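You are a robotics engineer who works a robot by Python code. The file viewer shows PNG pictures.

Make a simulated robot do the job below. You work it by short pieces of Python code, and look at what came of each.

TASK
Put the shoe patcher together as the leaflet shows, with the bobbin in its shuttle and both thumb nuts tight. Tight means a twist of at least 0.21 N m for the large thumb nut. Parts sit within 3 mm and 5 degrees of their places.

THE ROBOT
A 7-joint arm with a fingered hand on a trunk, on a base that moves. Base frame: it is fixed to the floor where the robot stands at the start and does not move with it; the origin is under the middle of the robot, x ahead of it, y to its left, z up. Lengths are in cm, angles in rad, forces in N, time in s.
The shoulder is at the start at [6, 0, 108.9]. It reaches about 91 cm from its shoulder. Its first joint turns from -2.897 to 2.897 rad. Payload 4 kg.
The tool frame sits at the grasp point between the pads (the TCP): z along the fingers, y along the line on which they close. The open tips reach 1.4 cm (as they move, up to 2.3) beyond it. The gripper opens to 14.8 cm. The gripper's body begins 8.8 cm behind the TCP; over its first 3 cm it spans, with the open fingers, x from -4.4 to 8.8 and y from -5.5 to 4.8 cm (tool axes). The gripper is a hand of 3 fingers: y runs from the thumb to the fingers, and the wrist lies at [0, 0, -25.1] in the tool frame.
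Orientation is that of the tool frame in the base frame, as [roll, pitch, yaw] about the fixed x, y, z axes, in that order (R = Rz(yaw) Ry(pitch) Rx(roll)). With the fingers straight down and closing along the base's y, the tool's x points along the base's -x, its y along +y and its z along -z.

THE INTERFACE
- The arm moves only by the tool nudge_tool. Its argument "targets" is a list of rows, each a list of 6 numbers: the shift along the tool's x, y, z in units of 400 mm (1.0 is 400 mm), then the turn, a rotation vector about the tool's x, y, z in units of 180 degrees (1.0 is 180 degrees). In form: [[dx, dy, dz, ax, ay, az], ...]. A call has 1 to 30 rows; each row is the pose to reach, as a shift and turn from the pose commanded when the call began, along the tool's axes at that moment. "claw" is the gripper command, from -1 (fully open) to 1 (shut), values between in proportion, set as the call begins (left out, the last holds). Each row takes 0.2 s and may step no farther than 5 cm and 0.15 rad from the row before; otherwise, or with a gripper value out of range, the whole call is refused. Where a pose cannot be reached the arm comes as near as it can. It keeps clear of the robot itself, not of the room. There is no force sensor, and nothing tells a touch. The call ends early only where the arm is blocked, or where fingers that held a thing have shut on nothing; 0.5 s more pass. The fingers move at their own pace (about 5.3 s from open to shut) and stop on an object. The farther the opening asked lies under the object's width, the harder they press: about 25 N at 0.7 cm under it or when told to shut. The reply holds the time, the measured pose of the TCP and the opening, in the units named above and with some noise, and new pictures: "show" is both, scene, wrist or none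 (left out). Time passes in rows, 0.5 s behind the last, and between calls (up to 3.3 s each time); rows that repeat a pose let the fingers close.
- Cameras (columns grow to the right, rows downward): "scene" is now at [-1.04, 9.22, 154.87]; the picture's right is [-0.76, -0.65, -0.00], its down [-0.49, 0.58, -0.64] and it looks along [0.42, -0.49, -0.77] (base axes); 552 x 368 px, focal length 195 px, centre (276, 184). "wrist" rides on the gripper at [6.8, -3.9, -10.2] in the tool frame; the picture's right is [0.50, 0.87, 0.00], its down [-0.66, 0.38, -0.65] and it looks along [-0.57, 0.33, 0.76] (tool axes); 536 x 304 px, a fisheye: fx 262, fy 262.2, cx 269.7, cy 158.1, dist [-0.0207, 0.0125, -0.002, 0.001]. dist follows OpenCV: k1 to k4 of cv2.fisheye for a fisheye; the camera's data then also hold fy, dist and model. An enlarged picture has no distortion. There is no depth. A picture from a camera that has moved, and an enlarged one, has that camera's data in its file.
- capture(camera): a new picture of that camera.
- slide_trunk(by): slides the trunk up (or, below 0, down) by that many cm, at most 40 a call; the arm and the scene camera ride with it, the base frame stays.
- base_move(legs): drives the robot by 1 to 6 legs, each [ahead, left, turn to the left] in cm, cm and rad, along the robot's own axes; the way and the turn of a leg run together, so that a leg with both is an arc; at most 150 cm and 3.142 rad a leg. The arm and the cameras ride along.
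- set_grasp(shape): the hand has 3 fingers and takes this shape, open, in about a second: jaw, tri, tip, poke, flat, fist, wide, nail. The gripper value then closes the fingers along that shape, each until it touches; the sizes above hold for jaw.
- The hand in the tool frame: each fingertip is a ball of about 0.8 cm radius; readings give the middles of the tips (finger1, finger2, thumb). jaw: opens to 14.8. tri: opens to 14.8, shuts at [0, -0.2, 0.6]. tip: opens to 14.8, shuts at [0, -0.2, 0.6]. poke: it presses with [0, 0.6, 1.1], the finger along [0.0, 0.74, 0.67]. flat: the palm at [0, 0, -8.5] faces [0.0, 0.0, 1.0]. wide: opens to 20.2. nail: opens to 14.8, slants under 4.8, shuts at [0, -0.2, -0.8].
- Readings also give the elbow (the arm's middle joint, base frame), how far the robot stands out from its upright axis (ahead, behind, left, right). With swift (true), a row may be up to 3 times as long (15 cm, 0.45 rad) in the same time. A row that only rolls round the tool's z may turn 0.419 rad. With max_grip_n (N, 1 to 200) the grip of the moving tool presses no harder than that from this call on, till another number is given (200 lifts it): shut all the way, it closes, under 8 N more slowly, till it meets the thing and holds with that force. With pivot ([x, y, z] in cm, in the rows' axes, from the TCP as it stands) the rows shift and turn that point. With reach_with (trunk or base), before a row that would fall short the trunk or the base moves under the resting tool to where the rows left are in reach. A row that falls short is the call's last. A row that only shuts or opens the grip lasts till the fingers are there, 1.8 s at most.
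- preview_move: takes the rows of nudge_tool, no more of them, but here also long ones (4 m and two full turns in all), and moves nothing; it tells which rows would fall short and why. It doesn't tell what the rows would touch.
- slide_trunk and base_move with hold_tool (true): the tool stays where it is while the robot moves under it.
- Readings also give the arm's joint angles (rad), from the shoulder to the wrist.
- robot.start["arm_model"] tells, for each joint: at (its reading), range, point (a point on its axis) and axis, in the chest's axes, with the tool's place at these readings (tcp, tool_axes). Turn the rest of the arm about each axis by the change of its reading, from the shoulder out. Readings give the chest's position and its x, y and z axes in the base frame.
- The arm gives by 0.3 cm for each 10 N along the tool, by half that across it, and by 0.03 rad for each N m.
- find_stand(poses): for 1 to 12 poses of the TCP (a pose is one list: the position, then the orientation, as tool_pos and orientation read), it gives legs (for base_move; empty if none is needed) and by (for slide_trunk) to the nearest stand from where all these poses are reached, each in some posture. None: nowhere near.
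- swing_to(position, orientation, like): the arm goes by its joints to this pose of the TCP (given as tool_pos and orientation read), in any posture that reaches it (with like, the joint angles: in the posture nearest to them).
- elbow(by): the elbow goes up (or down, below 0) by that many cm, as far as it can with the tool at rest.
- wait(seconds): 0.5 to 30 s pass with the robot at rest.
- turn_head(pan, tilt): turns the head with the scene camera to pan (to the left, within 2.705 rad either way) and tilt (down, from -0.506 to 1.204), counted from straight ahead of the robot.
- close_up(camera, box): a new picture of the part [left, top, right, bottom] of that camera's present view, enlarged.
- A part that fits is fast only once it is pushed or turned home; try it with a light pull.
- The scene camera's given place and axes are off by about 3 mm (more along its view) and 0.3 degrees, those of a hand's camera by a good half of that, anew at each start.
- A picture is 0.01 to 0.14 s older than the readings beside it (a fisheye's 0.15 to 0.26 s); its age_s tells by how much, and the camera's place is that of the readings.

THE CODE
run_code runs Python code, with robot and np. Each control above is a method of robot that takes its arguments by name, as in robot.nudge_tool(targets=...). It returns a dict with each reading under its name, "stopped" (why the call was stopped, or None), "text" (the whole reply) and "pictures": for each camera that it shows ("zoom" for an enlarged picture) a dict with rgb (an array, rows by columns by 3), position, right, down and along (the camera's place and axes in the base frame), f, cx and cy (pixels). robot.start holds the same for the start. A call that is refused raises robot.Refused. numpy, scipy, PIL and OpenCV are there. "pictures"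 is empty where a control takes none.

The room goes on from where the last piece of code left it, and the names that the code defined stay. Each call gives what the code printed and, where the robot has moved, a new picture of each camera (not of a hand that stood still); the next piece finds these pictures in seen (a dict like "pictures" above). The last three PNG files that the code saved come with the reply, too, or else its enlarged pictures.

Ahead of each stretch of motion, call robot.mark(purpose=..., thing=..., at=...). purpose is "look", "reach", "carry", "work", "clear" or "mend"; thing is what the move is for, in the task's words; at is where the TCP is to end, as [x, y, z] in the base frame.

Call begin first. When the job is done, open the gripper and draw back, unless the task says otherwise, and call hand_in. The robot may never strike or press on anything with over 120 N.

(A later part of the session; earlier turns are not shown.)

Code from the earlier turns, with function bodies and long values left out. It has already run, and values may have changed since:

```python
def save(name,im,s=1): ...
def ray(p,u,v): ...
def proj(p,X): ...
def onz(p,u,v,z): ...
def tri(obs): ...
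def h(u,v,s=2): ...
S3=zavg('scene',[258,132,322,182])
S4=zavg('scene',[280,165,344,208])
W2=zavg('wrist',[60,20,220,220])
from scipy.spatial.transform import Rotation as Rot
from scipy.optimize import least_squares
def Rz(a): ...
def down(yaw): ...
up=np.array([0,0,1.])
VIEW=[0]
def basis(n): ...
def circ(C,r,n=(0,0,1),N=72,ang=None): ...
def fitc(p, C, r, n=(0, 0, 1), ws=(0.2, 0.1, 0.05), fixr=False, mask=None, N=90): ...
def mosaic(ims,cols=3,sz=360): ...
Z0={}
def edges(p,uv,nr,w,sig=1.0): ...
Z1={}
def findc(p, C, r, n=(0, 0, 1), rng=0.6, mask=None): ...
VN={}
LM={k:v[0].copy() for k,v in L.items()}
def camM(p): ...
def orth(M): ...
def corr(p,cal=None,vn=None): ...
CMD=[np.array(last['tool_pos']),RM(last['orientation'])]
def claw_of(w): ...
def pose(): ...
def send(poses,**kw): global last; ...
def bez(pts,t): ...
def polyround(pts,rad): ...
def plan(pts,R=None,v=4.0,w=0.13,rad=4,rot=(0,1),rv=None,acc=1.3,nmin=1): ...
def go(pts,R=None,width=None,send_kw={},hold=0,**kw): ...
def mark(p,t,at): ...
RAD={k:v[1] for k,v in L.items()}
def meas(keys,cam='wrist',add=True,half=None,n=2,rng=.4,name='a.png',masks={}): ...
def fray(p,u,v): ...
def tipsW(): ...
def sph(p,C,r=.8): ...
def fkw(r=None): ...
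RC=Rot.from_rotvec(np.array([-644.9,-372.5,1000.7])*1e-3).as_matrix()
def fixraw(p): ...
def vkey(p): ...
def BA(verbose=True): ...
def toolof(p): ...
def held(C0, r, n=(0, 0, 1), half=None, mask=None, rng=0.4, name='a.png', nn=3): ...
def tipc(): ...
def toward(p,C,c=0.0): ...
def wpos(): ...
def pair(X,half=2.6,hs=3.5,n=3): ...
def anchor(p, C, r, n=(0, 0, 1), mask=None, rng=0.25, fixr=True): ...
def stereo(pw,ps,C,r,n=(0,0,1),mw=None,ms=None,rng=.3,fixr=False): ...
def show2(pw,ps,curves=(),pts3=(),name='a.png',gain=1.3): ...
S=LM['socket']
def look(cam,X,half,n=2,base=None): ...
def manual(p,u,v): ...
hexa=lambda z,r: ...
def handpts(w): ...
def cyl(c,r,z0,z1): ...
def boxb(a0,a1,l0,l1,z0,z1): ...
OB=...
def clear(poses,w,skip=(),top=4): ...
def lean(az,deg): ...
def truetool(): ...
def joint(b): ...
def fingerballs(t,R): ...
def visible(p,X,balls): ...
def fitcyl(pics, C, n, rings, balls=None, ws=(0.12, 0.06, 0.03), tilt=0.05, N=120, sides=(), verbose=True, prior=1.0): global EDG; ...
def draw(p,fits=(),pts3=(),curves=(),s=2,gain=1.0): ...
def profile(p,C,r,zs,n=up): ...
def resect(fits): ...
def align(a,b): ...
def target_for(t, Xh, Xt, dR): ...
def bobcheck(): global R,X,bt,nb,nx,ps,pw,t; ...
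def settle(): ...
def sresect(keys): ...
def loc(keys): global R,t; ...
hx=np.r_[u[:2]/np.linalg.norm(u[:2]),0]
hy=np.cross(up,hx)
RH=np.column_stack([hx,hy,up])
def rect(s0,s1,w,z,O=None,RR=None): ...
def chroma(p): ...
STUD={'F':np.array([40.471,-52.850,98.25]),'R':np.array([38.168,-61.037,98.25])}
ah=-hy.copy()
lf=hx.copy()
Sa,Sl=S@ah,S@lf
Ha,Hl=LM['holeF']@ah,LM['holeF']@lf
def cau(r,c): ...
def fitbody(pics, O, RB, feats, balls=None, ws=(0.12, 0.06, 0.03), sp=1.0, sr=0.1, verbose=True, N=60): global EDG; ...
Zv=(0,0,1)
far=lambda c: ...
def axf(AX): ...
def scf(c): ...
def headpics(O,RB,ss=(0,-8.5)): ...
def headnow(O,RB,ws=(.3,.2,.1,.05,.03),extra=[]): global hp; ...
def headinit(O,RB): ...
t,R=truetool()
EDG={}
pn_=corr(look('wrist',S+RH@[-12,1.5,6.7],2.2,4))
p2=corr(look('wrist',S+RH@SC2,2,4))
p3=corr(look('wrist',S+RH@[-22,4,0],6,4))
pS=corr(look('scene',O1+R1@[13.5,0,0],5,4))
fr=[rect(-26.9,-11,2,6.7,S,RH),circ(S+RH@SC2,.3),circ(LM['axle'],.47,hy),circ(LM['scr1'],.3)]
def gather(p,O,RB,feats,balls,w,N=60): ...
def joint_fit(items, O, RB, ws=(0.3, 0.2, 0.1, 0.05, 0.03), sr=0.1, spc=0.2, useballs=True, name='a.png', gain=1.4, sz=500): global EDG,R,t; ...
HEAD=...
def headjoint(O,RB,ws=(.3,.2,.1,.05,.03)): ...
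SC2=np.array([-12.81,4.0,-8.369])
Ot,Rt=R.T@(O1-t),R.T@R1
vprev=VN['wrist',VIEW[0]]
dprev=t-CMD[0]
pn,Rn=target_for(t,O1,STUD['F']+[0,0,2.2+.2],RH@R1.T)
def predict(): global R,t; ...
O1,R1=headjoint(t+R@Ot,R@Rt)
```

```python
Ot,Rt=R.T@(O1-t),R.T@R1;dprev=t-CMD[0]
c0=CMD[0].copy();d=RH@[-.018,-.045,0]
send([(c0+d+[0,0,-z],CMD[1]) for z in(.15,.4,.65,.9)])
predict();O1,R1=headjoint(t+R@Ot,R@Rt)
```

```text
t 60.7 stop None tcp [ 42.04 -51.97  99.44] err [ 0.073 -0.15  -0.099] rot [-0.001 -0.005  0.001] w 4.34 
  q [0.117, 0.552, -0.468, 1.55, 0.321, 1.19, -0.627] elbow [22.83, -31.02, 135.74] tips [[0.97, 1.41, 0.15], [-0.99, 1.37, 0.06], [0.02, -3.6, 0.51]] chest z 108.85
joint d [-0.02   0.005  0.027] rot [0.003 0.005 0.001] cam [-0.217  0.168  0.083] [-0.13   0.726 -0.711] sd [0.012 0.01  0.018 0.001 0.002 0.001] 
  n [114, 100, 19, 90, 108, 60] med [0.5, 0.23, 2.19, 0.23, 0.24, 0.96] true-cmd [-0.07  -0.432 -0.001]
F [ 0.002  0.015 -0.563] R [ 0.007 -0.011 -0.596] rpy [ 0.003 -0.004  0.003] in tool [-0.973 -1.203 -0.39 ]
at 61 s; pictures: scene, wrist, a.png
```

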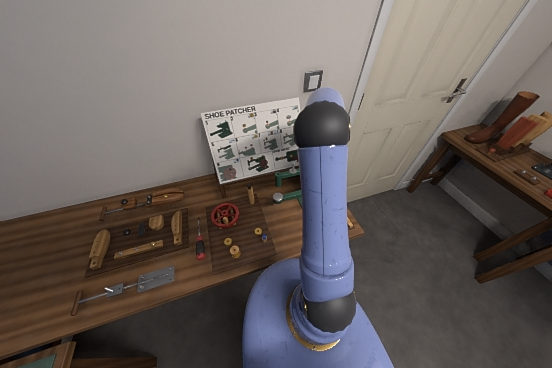

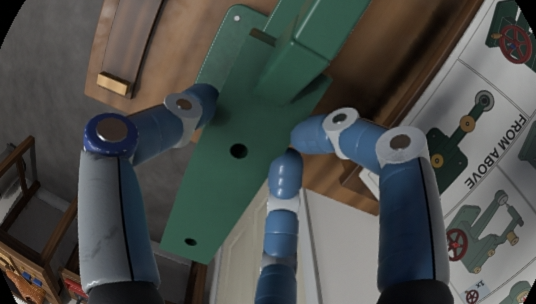

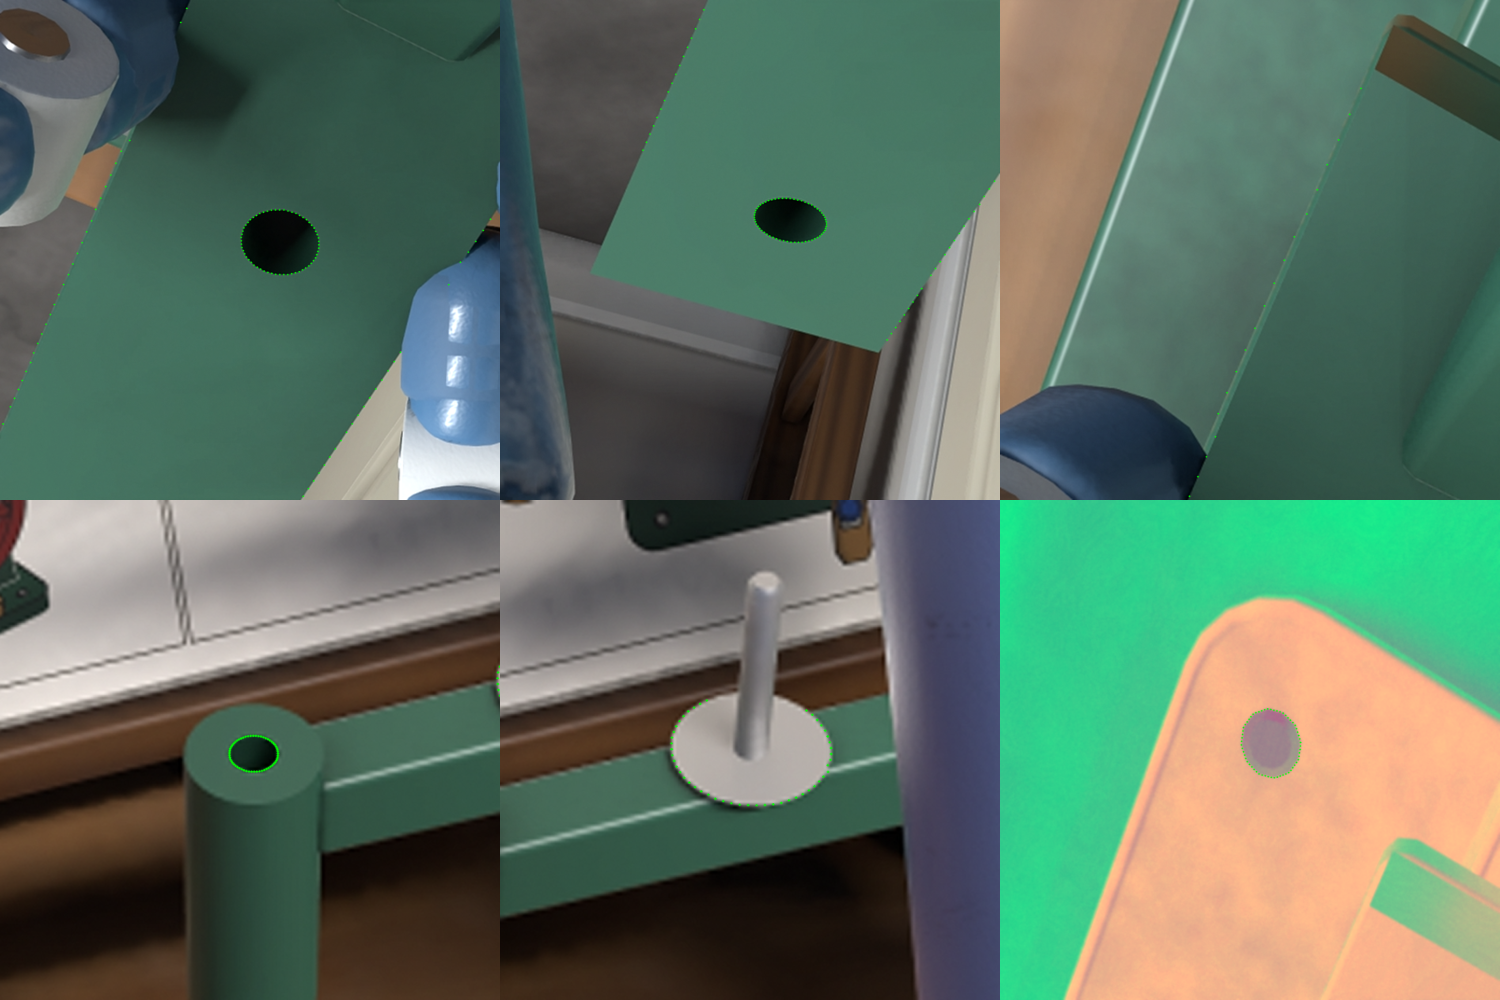

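```python
HEAD[3]=('l',(-10.5,2,0),(-4,2,0),'wrist')
Ot,Rt=R.T@(O1-t),R.T@R1;dprev=t-CMD[0]
go([CMD[0]+[0,0,-3.1]],v=.8,acc=.35)
predict();O1,R1=headjoint(t+R@Ot,R@Rt)
```

```text
t 62.0 stop None tcp [ 42.09 -51.9   96.53] err [ 0.123 -0.08   0.091] rot [-0.001 -0.005  0.001] w 4.31 
  q [0.126, 0.586, -0.452, 1.59, 0.339, 1.117, -0.642] elbow [23.74, -31.53, 135.15] tips [[1.11, 1.36, 0.08], [-0.96, 1.47, 0.14], [0.02, -3.6, 0.51]] chest z 108.86
joint d [-0.025  0.188  0.172] rot [0.022 0.    0.017] cam [-0.259 -0.014  0.307] [ -0.305  -1.034 -10.901] sd [0.012 0.013 0.019 0.002 0.003 0.001] 
  n [62, 82, 93, 108, 60] med [0.52, 0.82, 0.27, 0.3, 0.54] true-cmd [-0.04  -0.346 -0.039]
F [ 0.219  0.105 -3.489] R [ 0.228 -0.058 -3.686] rpy [ 0.01  -0.023  0.019] in tool [-0.86  -1.303 -0.589]
at 62 s; pictures: scene, wrist, a.png
```

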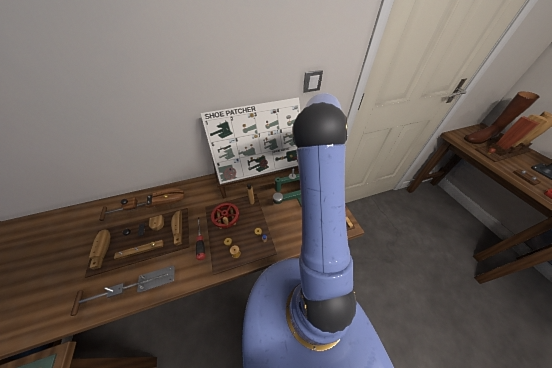

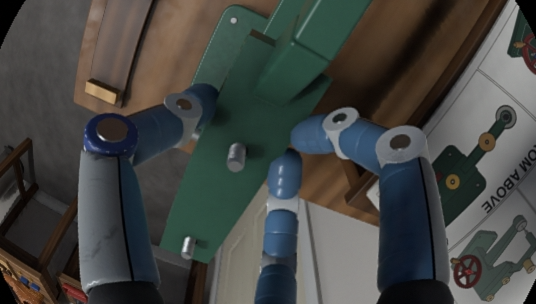

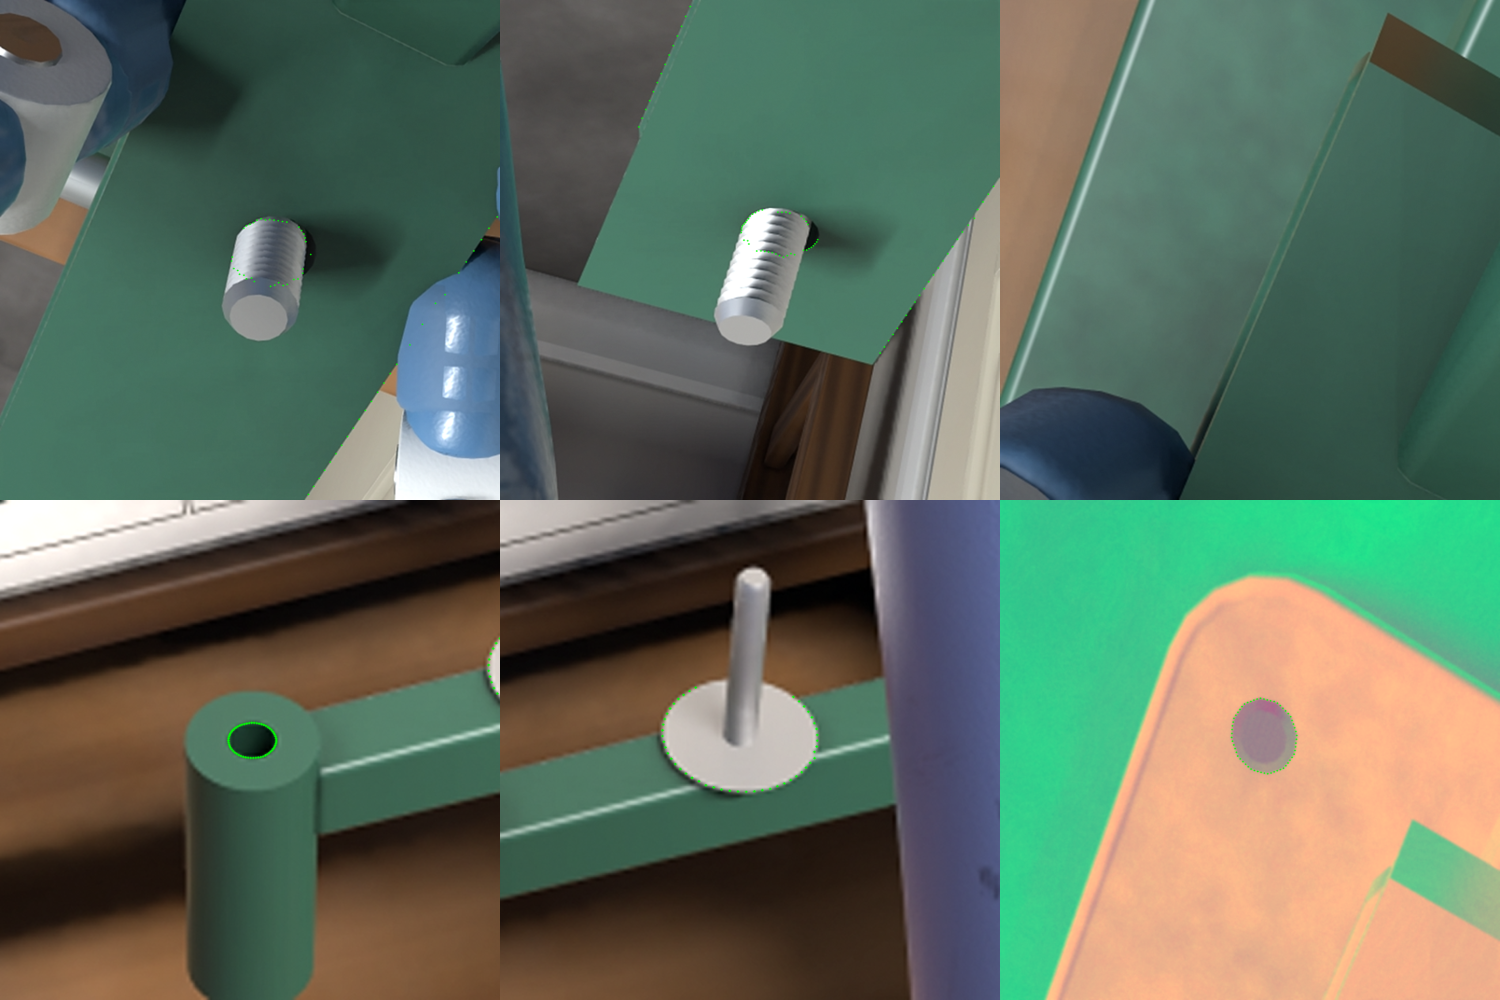

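```python
def onplane(p,u,v,O,n):
    d=ray(p,u,v);return p['position']+d*((O-p['position'])@n)/(d@n)
p=corr(S4);O0=LM['holeF']
a=RH.T@(onz(p,*h(535,365),O0[2])-O0);print('neck start',a)
print('knee',RH.T@(onplane(p,*h(461,360),O0+hy*a[1],hy)-O0))
print('pin top',RH.T@(onplane(p,*h(346,302),O0,hy)-O0))
OH=STUD['F']-[0,0,1.4]
LM['barrel2']=OH+RH@[16.01,0,2.8];RAD['barrel2']=.428;LM['disc2']=OH+RH@[10.005,0,2.6];RAD['disc2']=1.403
sresect(['nutA','nutB','hub','cap2']);m=meas(['barrel2','disc2','nutA','nutB'],'scene',add=False)
for k in 'FR': LM['stud'+k]=STUD[k];RAD['stud'+k]=.3
VN['wrist',VIEW[0]]=vprev;m=meas(['studF','studR'],add=False,name='b.png',rng=.2,half=1.2)
```

```text
neck start [3.092 0.746 0.   ]
knee [6.139 0.746 2.313]
pin top [10.037 -0.     6.607]
scene shift [-0.019  0.017  0.024] res 0.007
barrel2 scene d [ 0.016 -0.036  0.031] r 0.425 res 0.0012 90 
disc2 scene d [ 0.019 -0.036  0.036] r 1.402 res 0.0014 88 
nutA scene d [-0.006 -0.007 -0.001] r 0.427 res 0.0018 90 
nutB scene d [-0.003  0.002 -0.002] r 0.428 res 0.002 90 
studF wrist d [ 0.009  0.047 -0.036] r 0.3 res 0.0013 90 
studR wrist d [ 0.001  0.019 -0.033] r 0.301 res 0.0011 88
at 62 s; pictures: a.png, b.png
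```

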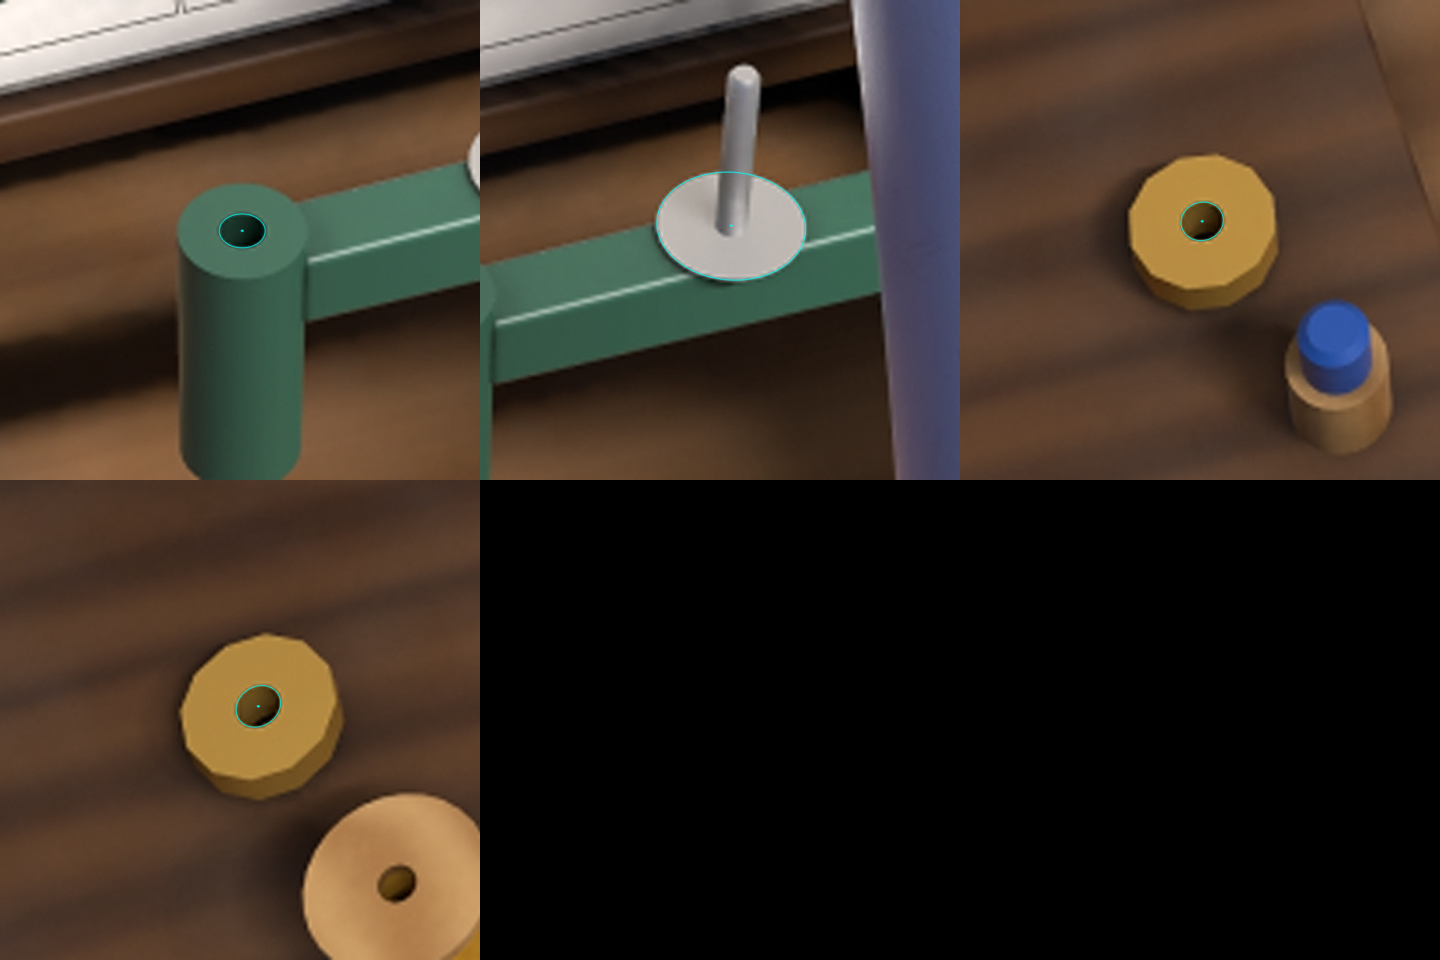

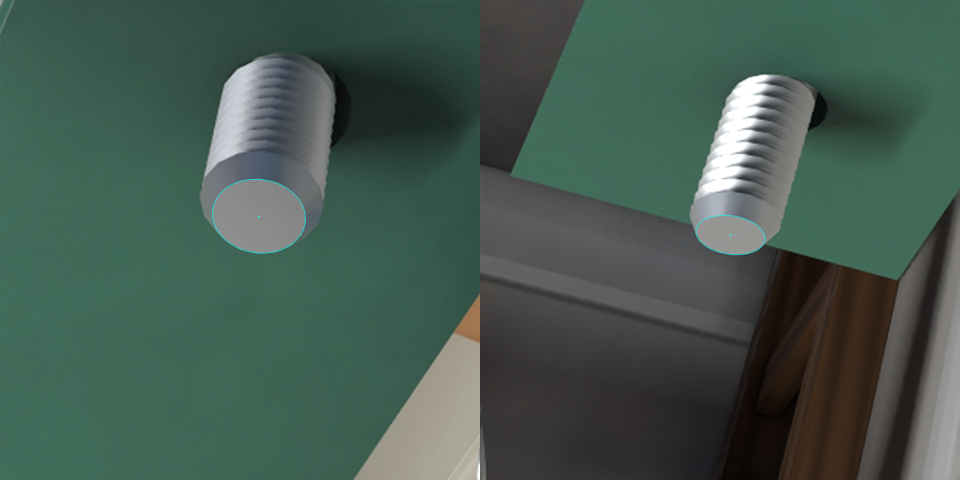

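```python
OH=OH+ah*.05;LM['barrel2']=LM['barrel2']+ah*.05-hx*.02;LM['disc2']=LM['disc2']+ah*.05-hx*.02
Hl=OH@lf
def neckd(X):
    s=X@lf-Hl;z=X[:,2]-96.85;y=np.abs(X@ah-Sa)-.8
    d=np.maximum.reduce([(z-(s-3.09)*.76)*.8,z-2.4,s-16,-z-1])
    return np.hypot(np.maximum(d,0),np.maximum(y,0))+np.minimum(np.maximum(d,y),0)
OB.update({'top':boxb(Sa-2,Sa+2,Sl-27,Sl-10.5,90.5,96.85),'neck':neckd,'spin':cyl(LM['disc2'],.35,99,103.5),'disc':cyl(LM['disc2'],1.4,99,99.45),'barrel':cyl(LM['barrel2'],1.22,93,99.65),'head':boxb(Ha-3,Ha+3,-54,-36,78,80.4)})
NA=LM['nutA'];g=NA+[0,0,.25]
for yaw in(-30,-20,-10,0): print(yaw,clear([(g,down(np.radians(yaw)))],3.8,skip=['nutA','table']))
Rn_=down(np.radians(-15));c0=CMD[0].copy();OFF=np.array([-.03,.18,0])
ps_=plan([c0+[0,0,9],[36.5,-38,107],g+OFF+[-.5,-1,14],g+OFF+[0,0,2]],Rn_,rad=[5,10,7],rot=(.1,.8),v=4,acc=1.3)
print(len(ps_),clear(ps_,[7,6.5,6,5.5,5,4.5,4,3.8]),send(ps_,preview=True))
```

```text
-30 [('pin', (1.74, 'th', 0)), ('spool', (4.33, 'f1', 0)), ('wheel', (5.52, 'f2', 0)), ('socket', (7.44, 'body', 0))]
-20 [('pin', (1.92, 'f1', 0)), ('spool', (4.91, 'f1', 0)), ('wheel', (5.01, 'f2', 0)), ('crank', (7.36, 'f2', 0))]
-10 [('pin', (1.36, 'f1', 0)), ('wheel', (4.69, 'f2', 0)), ('spool', (5.69, 'f1', 0)), ('crank', (6.59, 'f2', 0))]
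0 [('pin', (0.72, 'f1', 0)), ('wheel', (4.6, 'f2', 0)), ('socket', (6.01, 'th', 0)), ('crank', (6.02, 'f2', 0))]
20 [('top', (0.3, 'th', 0)), ('nutA', (1.1, 'th', 19)), ('neck', (1.69, 'th', 0)), ('pin', (1.75, 'f1', 18))] every row is in reach
fingertips at the last pose, as now bent (base frame): [[39.2, -22.2, 82.4], [41.1, -22.7, 82.4], [39.0, -27.3, 81.9]]
at 62 s; pictures: scene, wrist
```

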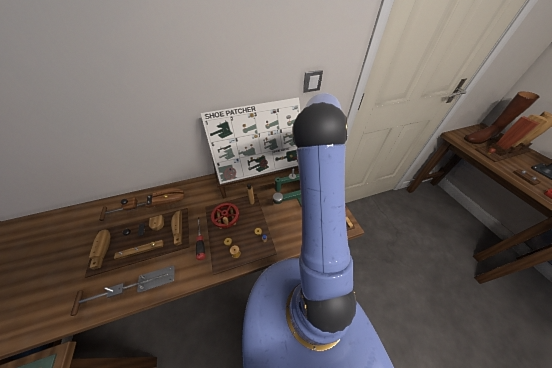

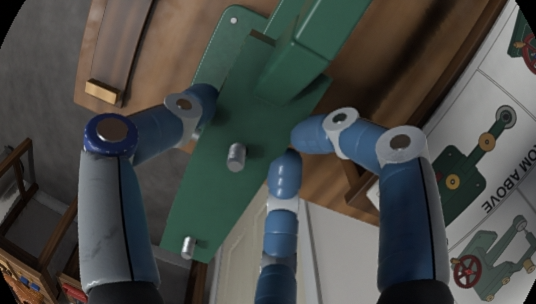

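```python
mark('clear','head',c0+[0,0,6])
send([(c0,CMD[1])],claw=claw_of(8.0))
mark('reach','thumb nut',g)
send(ps_,claw=claw_of(3.8))
m=loc(['nutA','nutB','hub','holder']);print('nut in tool',R.T@(NA-t))
pw=corr(look('wrist',NA,2.3,3));print(profile(pw,NA,1.48,np.arange(.3,-1.6,-.01)));EDG={}
save('a.png',draw(pw,curves=[circ(NA-[0,0,z],1.5) for z in(0,1.3)],gain=1.3));pnut=pw
```

```text
t 63.5 stop None tcp [ 42.07 -51.93  96.28] err [ 0.103 -0.11  -0.159] rot [-0.001 -0.003 -0.   ] w 8.08 
  q [0.127, 0.59, -0.45, 1.587, 0.34, 1.117, -0.644] elbow [23.69, -31.7, 134.85] tips [[4.09, 2.44, 0.6], [-4.07, 2.42, 0.63], [0.08, -4.87, 0.56]] chest z 108.85
t 68.0 stop None tcp [ 39.87 -23.85  82.32] err [ 0.027 -0.096 -0.172] rot [ 0.003  0.002 -0.002] w 3.77 
  q [-0.26, 0.525, -0.061, 2.236, 0.089, 0.384, -1.449] elbow [24.6, -22.05, 136.17] tips [[2.33, 1.44, 0.61], [-2.36, 1.37, 0.64], [0.05, -2.65, 0.66]] chest z 108.81
resect [-0.067  0.083 -0.045] [-0.374 -0.781 -1.54 ] {'nutA': 0.0, 'hub': 0.001}
true [ 39.943 -23.896  82.441] true-cmd [ 0.1   -0.143 -0.051] [ 0.003 -0.    -0.   ]
nut in tool [ 0.056 -0.061  2.199]
[(-0.02, 8.4), (-0.92, 11.1)]
at 68 s; pictures: scene, wrist, a.png
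```

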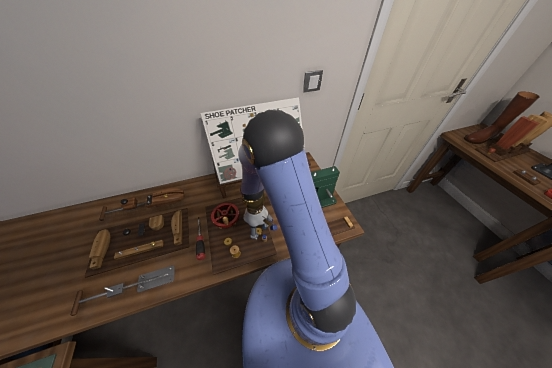

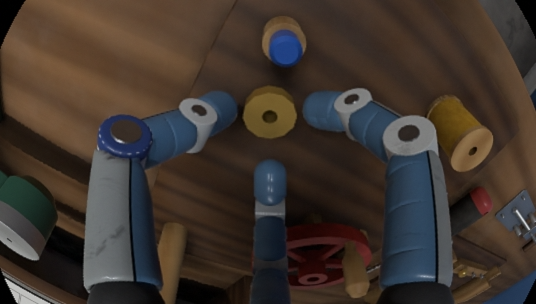

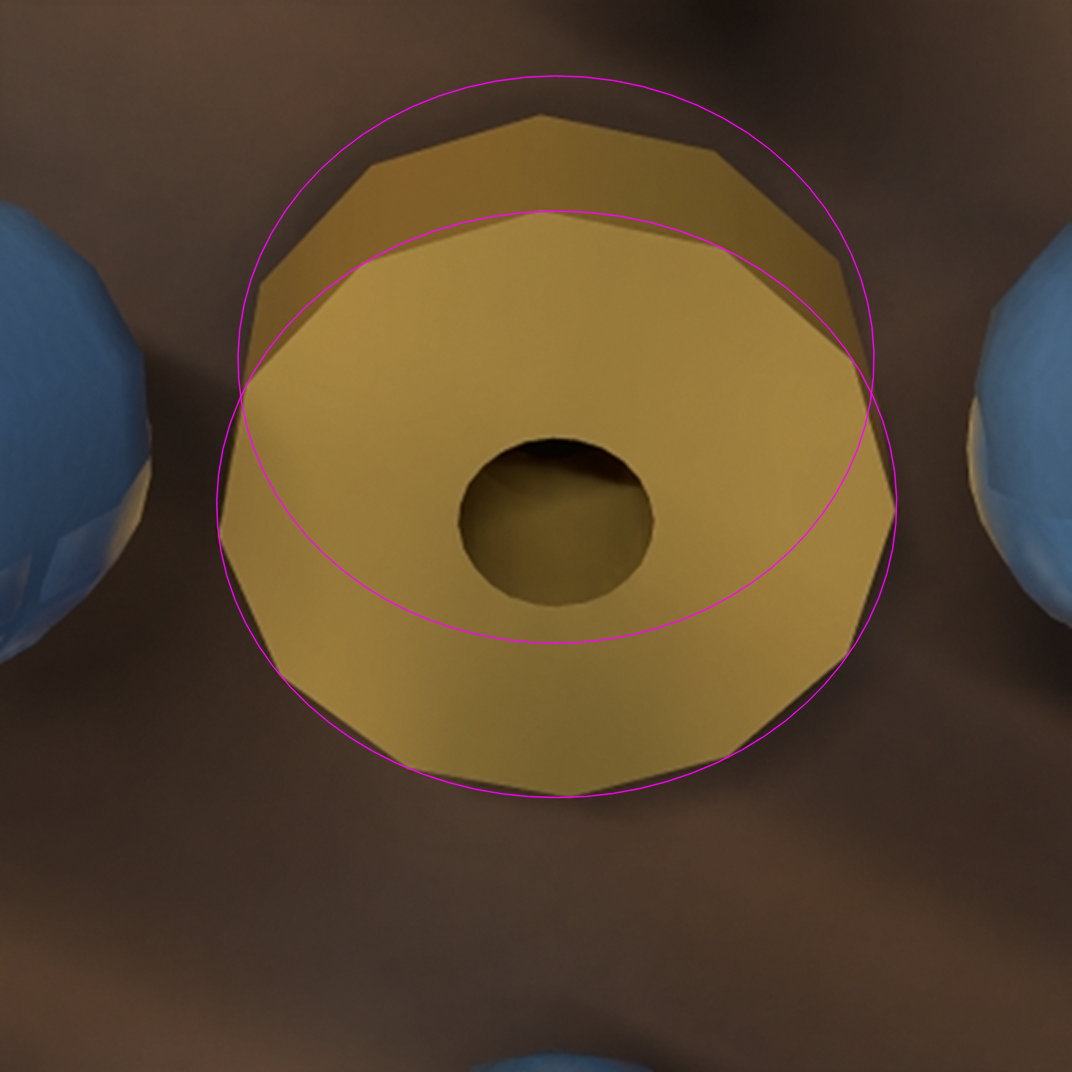

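```python
c=np.array([35.45,-24.45,82.15]);ppin=corr(look('wrist',c-[0,0,1],2,3))
pics=[ppin,corr(Z1['pin'][0]),corr(Z0['pin'][0]),corr(Z0['pin'][1]),corr(Z1['pin'][1])]
fs=[findc(p,c-[0,0,1.3],1.0,rng=.5,mask=toward(p['position'],c,0.)) for p in pics]
print([ (round(f['r'],3),round(f['res'],4)) for f in fs],tri([(f['p'],*f['uv']) for f in fs]))
save('b.png',mosaic([draw(p,[f],gain=1.4) for p,f in zip(pics,fs)],3,500))
Rn_=down(np.radians(-27.6))
go([CMD[0]+np.array([NA[0],NA[1],80.42])-t],Rn_,v=1.0,acc=.6)
send([(CMD[0],CMD[1])]*2,claw=1,max_grip_n=8)
def nutf(side=True):
    V=[np.array([1.5*np.cos(a),1.5*np.sin(a),0]) for a in np.radians(np.arange(0,390,30))]
    return [('c',(0,0,0),Zv,.429,None)]+[('l',a*.85+b*.15,a*.15+b*.85) for a,b in zip(V[:-1],V[1:])]
NUT=nutf()
def nutpose(O,n=up,hole=True,pics=None,name='a.png',rng=.3):
    p=corr(look('wrist',O,2.1,3));fb=fingerballs(*toolof(p));ft=NUT if hole else NUT[1:]
    O=findc(p,O,1.475,n,rng=rng)['C'] if not hole else findc(p,O,.429,n,rng=rng)['C']
    best=None
    for a in np.radians([0,7.5,15,22.5]):
        RB=align(up,n)@Rz(a);g_=gather(p,O,RB,NUT[1:],fb,.06);M,e,nr,s=g_
        sc=np.median(abs(np.sum((proj(p,M@RB.T+O)-e)*nr,1)-np.median(np.sum((proj(p,M@RB.T+O)-e)*nr,1))))
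        if best is None or sc<best[0]: best=(sc,RB)
    O,RB=fitbody([p],O,best[1],ft,fb,ws=(.1,.06,.03),verbose=False)
    v=RB.T@(p['position']-O);low=[('l',f[1]-[0,0,.9],f[2]-[0,0,.9]) for f in NUT[1:] if (f[1]+f[2])[:2]@v[:2]/2.9/np.linalg.norm(v[:2])>.6]
    O,RB=fitbody([p],O,RB,ft+low,fb,ws=(.05,.03))
    t_,R_=toolof(p);a=np.degrees(np.arctan2(RB[1,0],RB[0,0]))%30;xt=R_.T@RB[:,0]
    print('nut in tool',R_.T@(O-t_),'axis',RB[:,2],'vertex az',round(a,1),'in tool',round(np.degrees(np.arctan2(xt[1],xt[0]))%30,1))
    if name: save(name,draw(p,gain=1.3))
    return O,RB
loc(['hub','spool2','cap2']);ON,RN=nutpose(NA);print(tipc())
```

```text
[(np.float64(1.002), np.float64(0.0017)), (np.float64(1.015), np.float64(0.0027)), (np.float64(1.03), np.float64(0.0041)), (np.float64(1.004), np.float64(0.0024)), (np.float64(1.006), np.float64(0.0025))] (array([ 35.471, -24.431,  80.946]), [np.float64(0.009757732339527656), np.float64(0.0023954486361833817), np.float64(0.00854415915732153), np.float64(0.007643368288863916), np.float64(0.006978039703392464)])
t 69.0 stop None tcp [ 39.84 -23.84  80.3 ] err [ 0.067 -0.049 -0.171] rot [0.003 0.001 0.001] w 3.77 
  q [-0.29, 0.583, -0.094, 2.232, 0.168, 0.333, -1.304] elbow [26.05, -21.73, 134.98] tips [[2.33, 1.44, 0.61], [-2.36, 1.37, 0.64], [0.05, -2.65, 0.66]] chest z 108.81
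t 70.4 stop None tcp [ 39.84 -23.85  80.3 ] err [ 0.067 -0.059 -0.171] rot [0.003 0.001 0.004] w 2.52 
  q [-0.288, 0.583, -0.094, 2.232, 0.166, 0.333, -1.304] elbow [26.05, -21.73, 134.98] tips [[1.69, 0.99, 0.65], [-1.84, 0.99, 0.59], [0.02, -1.94, 0.48]] chest z 108.81
resect [-0.024  0.035  0.019] [-0.17  -0.619  3.173] {'hub': 0.0, 'spool2': 0.0}
true [ 39.872 -23.939  80.451] true-cmd [ 0.099 -0.148 -0.02 ] [ 0.002 -0.     0.   ]
body [ 39.893 -23.962  80.329] d [-0.009 -0.     0.011] rot [-0.     0.002  0.001] n [149] med 0.15 sd [0.006 0.001 0.008 0.003 0.002 0.006]
nut in tool [-0.03  -0.011  0.122] axis [ 0.027 -0.001  1.   ] vertex az 15.1 in tool 17.3
(array([-0.075,  0.055]), np.float64(1.9973288060828016))
at 70 s; pictures: scene, wrist, b.png, a.png
```

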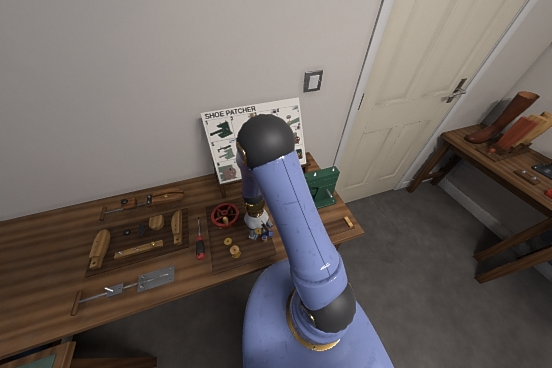

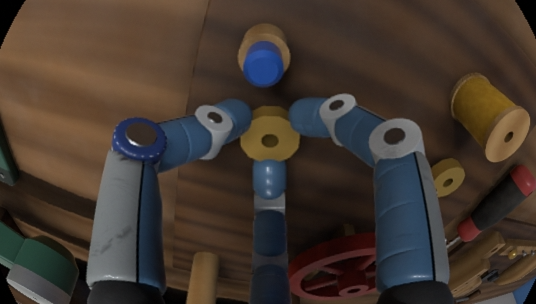

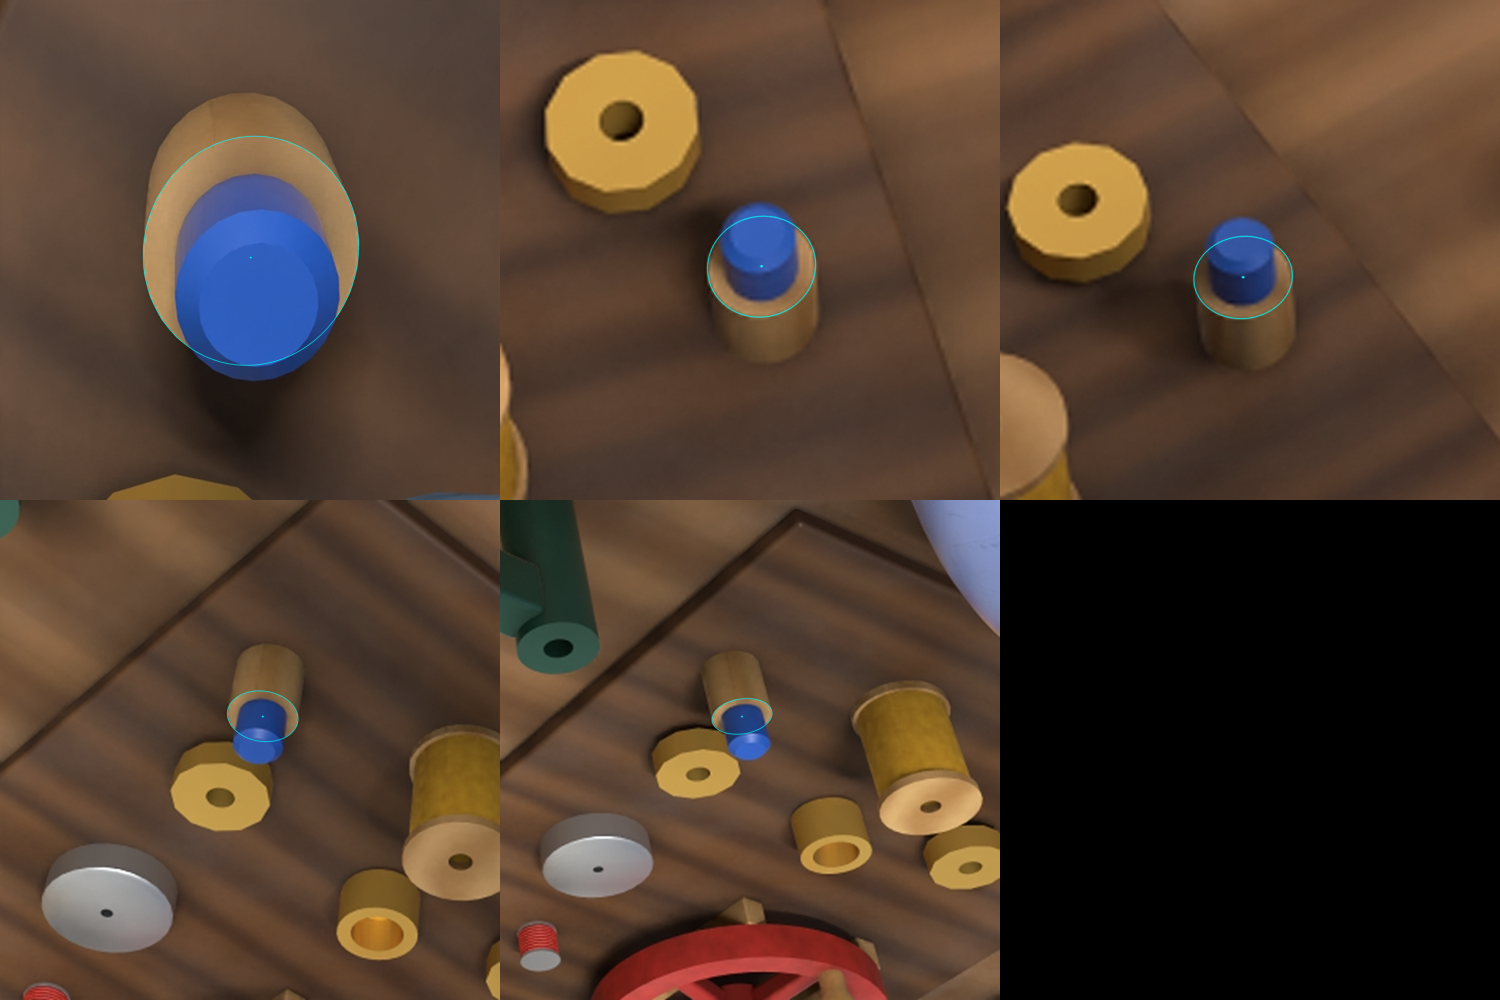

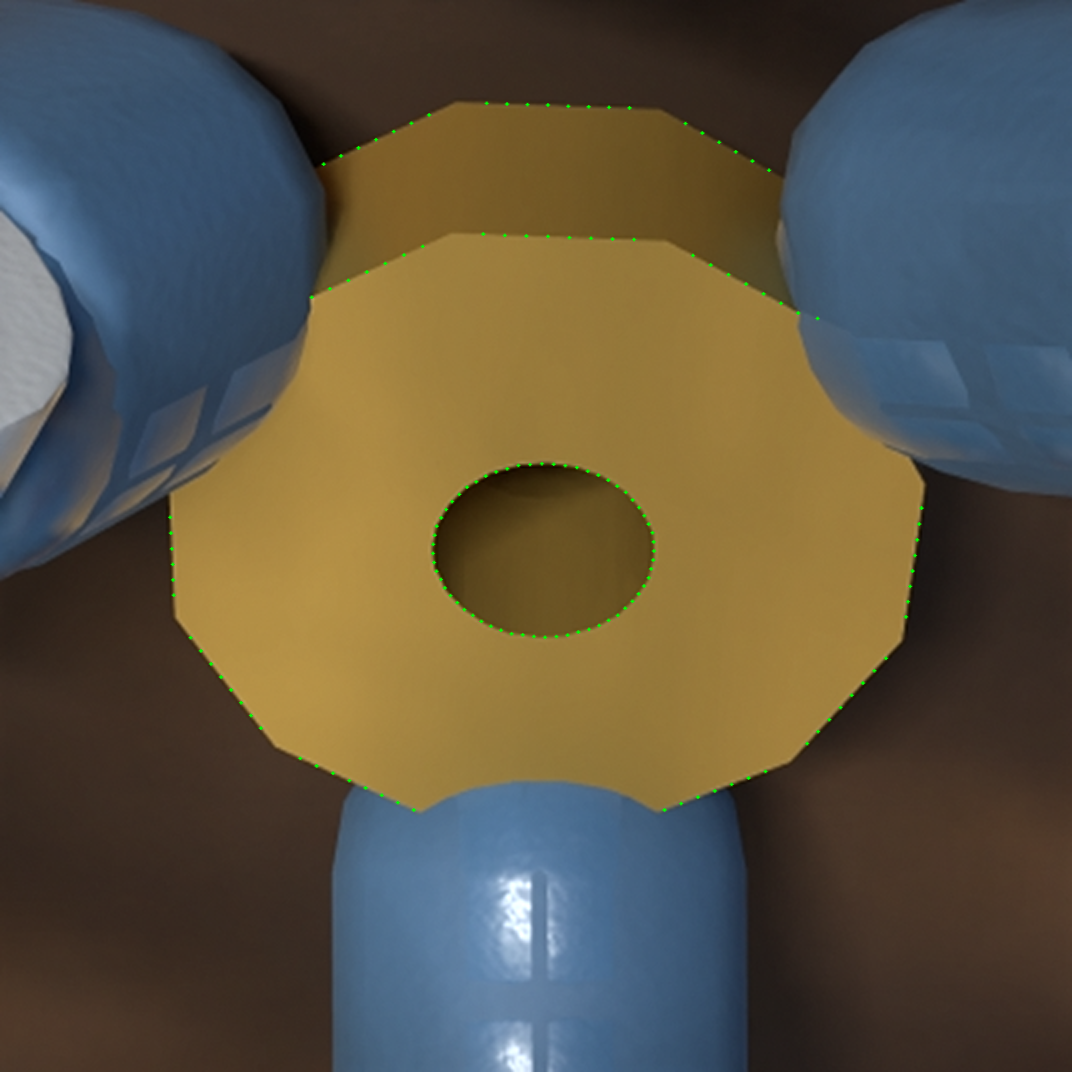

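```python
LM['pinholder']=np.array([35.471,-24.431,80.946]);RAD['pinholder']=1.003
OB.pop('nutA');Ot,Rt=R.T@(ON-t),R.T@RN
Rs=down(np.radians(5));c0=CMD[0].copy();OFF=np.array([-.03,.17,0])
tg=STUD['R']+[0,0,1.3+3.0+.12]+OFF
ps_=plan([c0+[0,0,12],[33,-40,106],tg+[-1,1,2.5],tg],Rs,rad=[8,12,3],rot=(.1,.9),v=4.2,acc=1.1)
print(len(ps_),clear(ps_[1:],2.6))
mark('carry','thumb nut',tg-[0,0,3.2])
send(ps_);settle()
m=meas(['studR','studF','barrel2','disc2'],add=False,name='b.png');resect(m);t,R=truetool();print(t-CMD[0])
ON,RN=nutpose(t+R@Ot);print('offset bottom',ON-1.3*RN[:,2]-STUD['R'])
```

```text
17 [('pin', (1.71, 'th', 0)), ('table', (2.69, 'f1', 0)), ('studR', (3.3, 'th', 15)), ('top', (4.42, 'f2', 15))]
t 74.2 stop None tcp [ 38.2  -61.02 102.58] err [ 0.062 -0.153 -0.09 ] rot [0.001 0.    0.   ] w 2.38 
  q [0.335, 0.56, -0.394, 1.408, 0.22, 1.218, -2.674] elbow [21.15, -34.72, 135.58] tips [[1.69, 0.99, 0.65], [-1.95, 1.05, 0.56], [-0.01, -1.88, 0.63]] chest z 108.82
studR wrist d [0.028 0.034 0.022] r 0.297 res 0.0019 90 
studF wrist d [ 0.026 -0.006  0.011] r 0.298 res 0.0013 90 
barrel2 wrist d [-0.293  0.092 -0.092] r 0.419 res 0.0117 78 BAD
disc2 wrist d [ 0.022 -0.013 -0.003] r 1.415 res 0.0042 57 
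resect [-0.002 -0.011 -0.104] [0.705 0.555 0.277] {'studR': 0.003, 'studF': 0.005, 'disc2': 0.002}
[-0.033 -0.196  0.015]
body [ 38.142 -61.046 102.513] d [-0.006 -0.004  0.009] rot [-0.001  0.002  0.001] n [149] med 0.13 sd [0.005 0.004 0.008 0.003 0.002 0.006]
nut in tool [-0.039  0.013  0.172] axis [0.004 0.006 1.   ] vertex az 17.1 in tool 17.9
offset bottom [-0.031 -0.017  2.963]
at 74 s; pictures: scene, wrist, b.png, a.png
```

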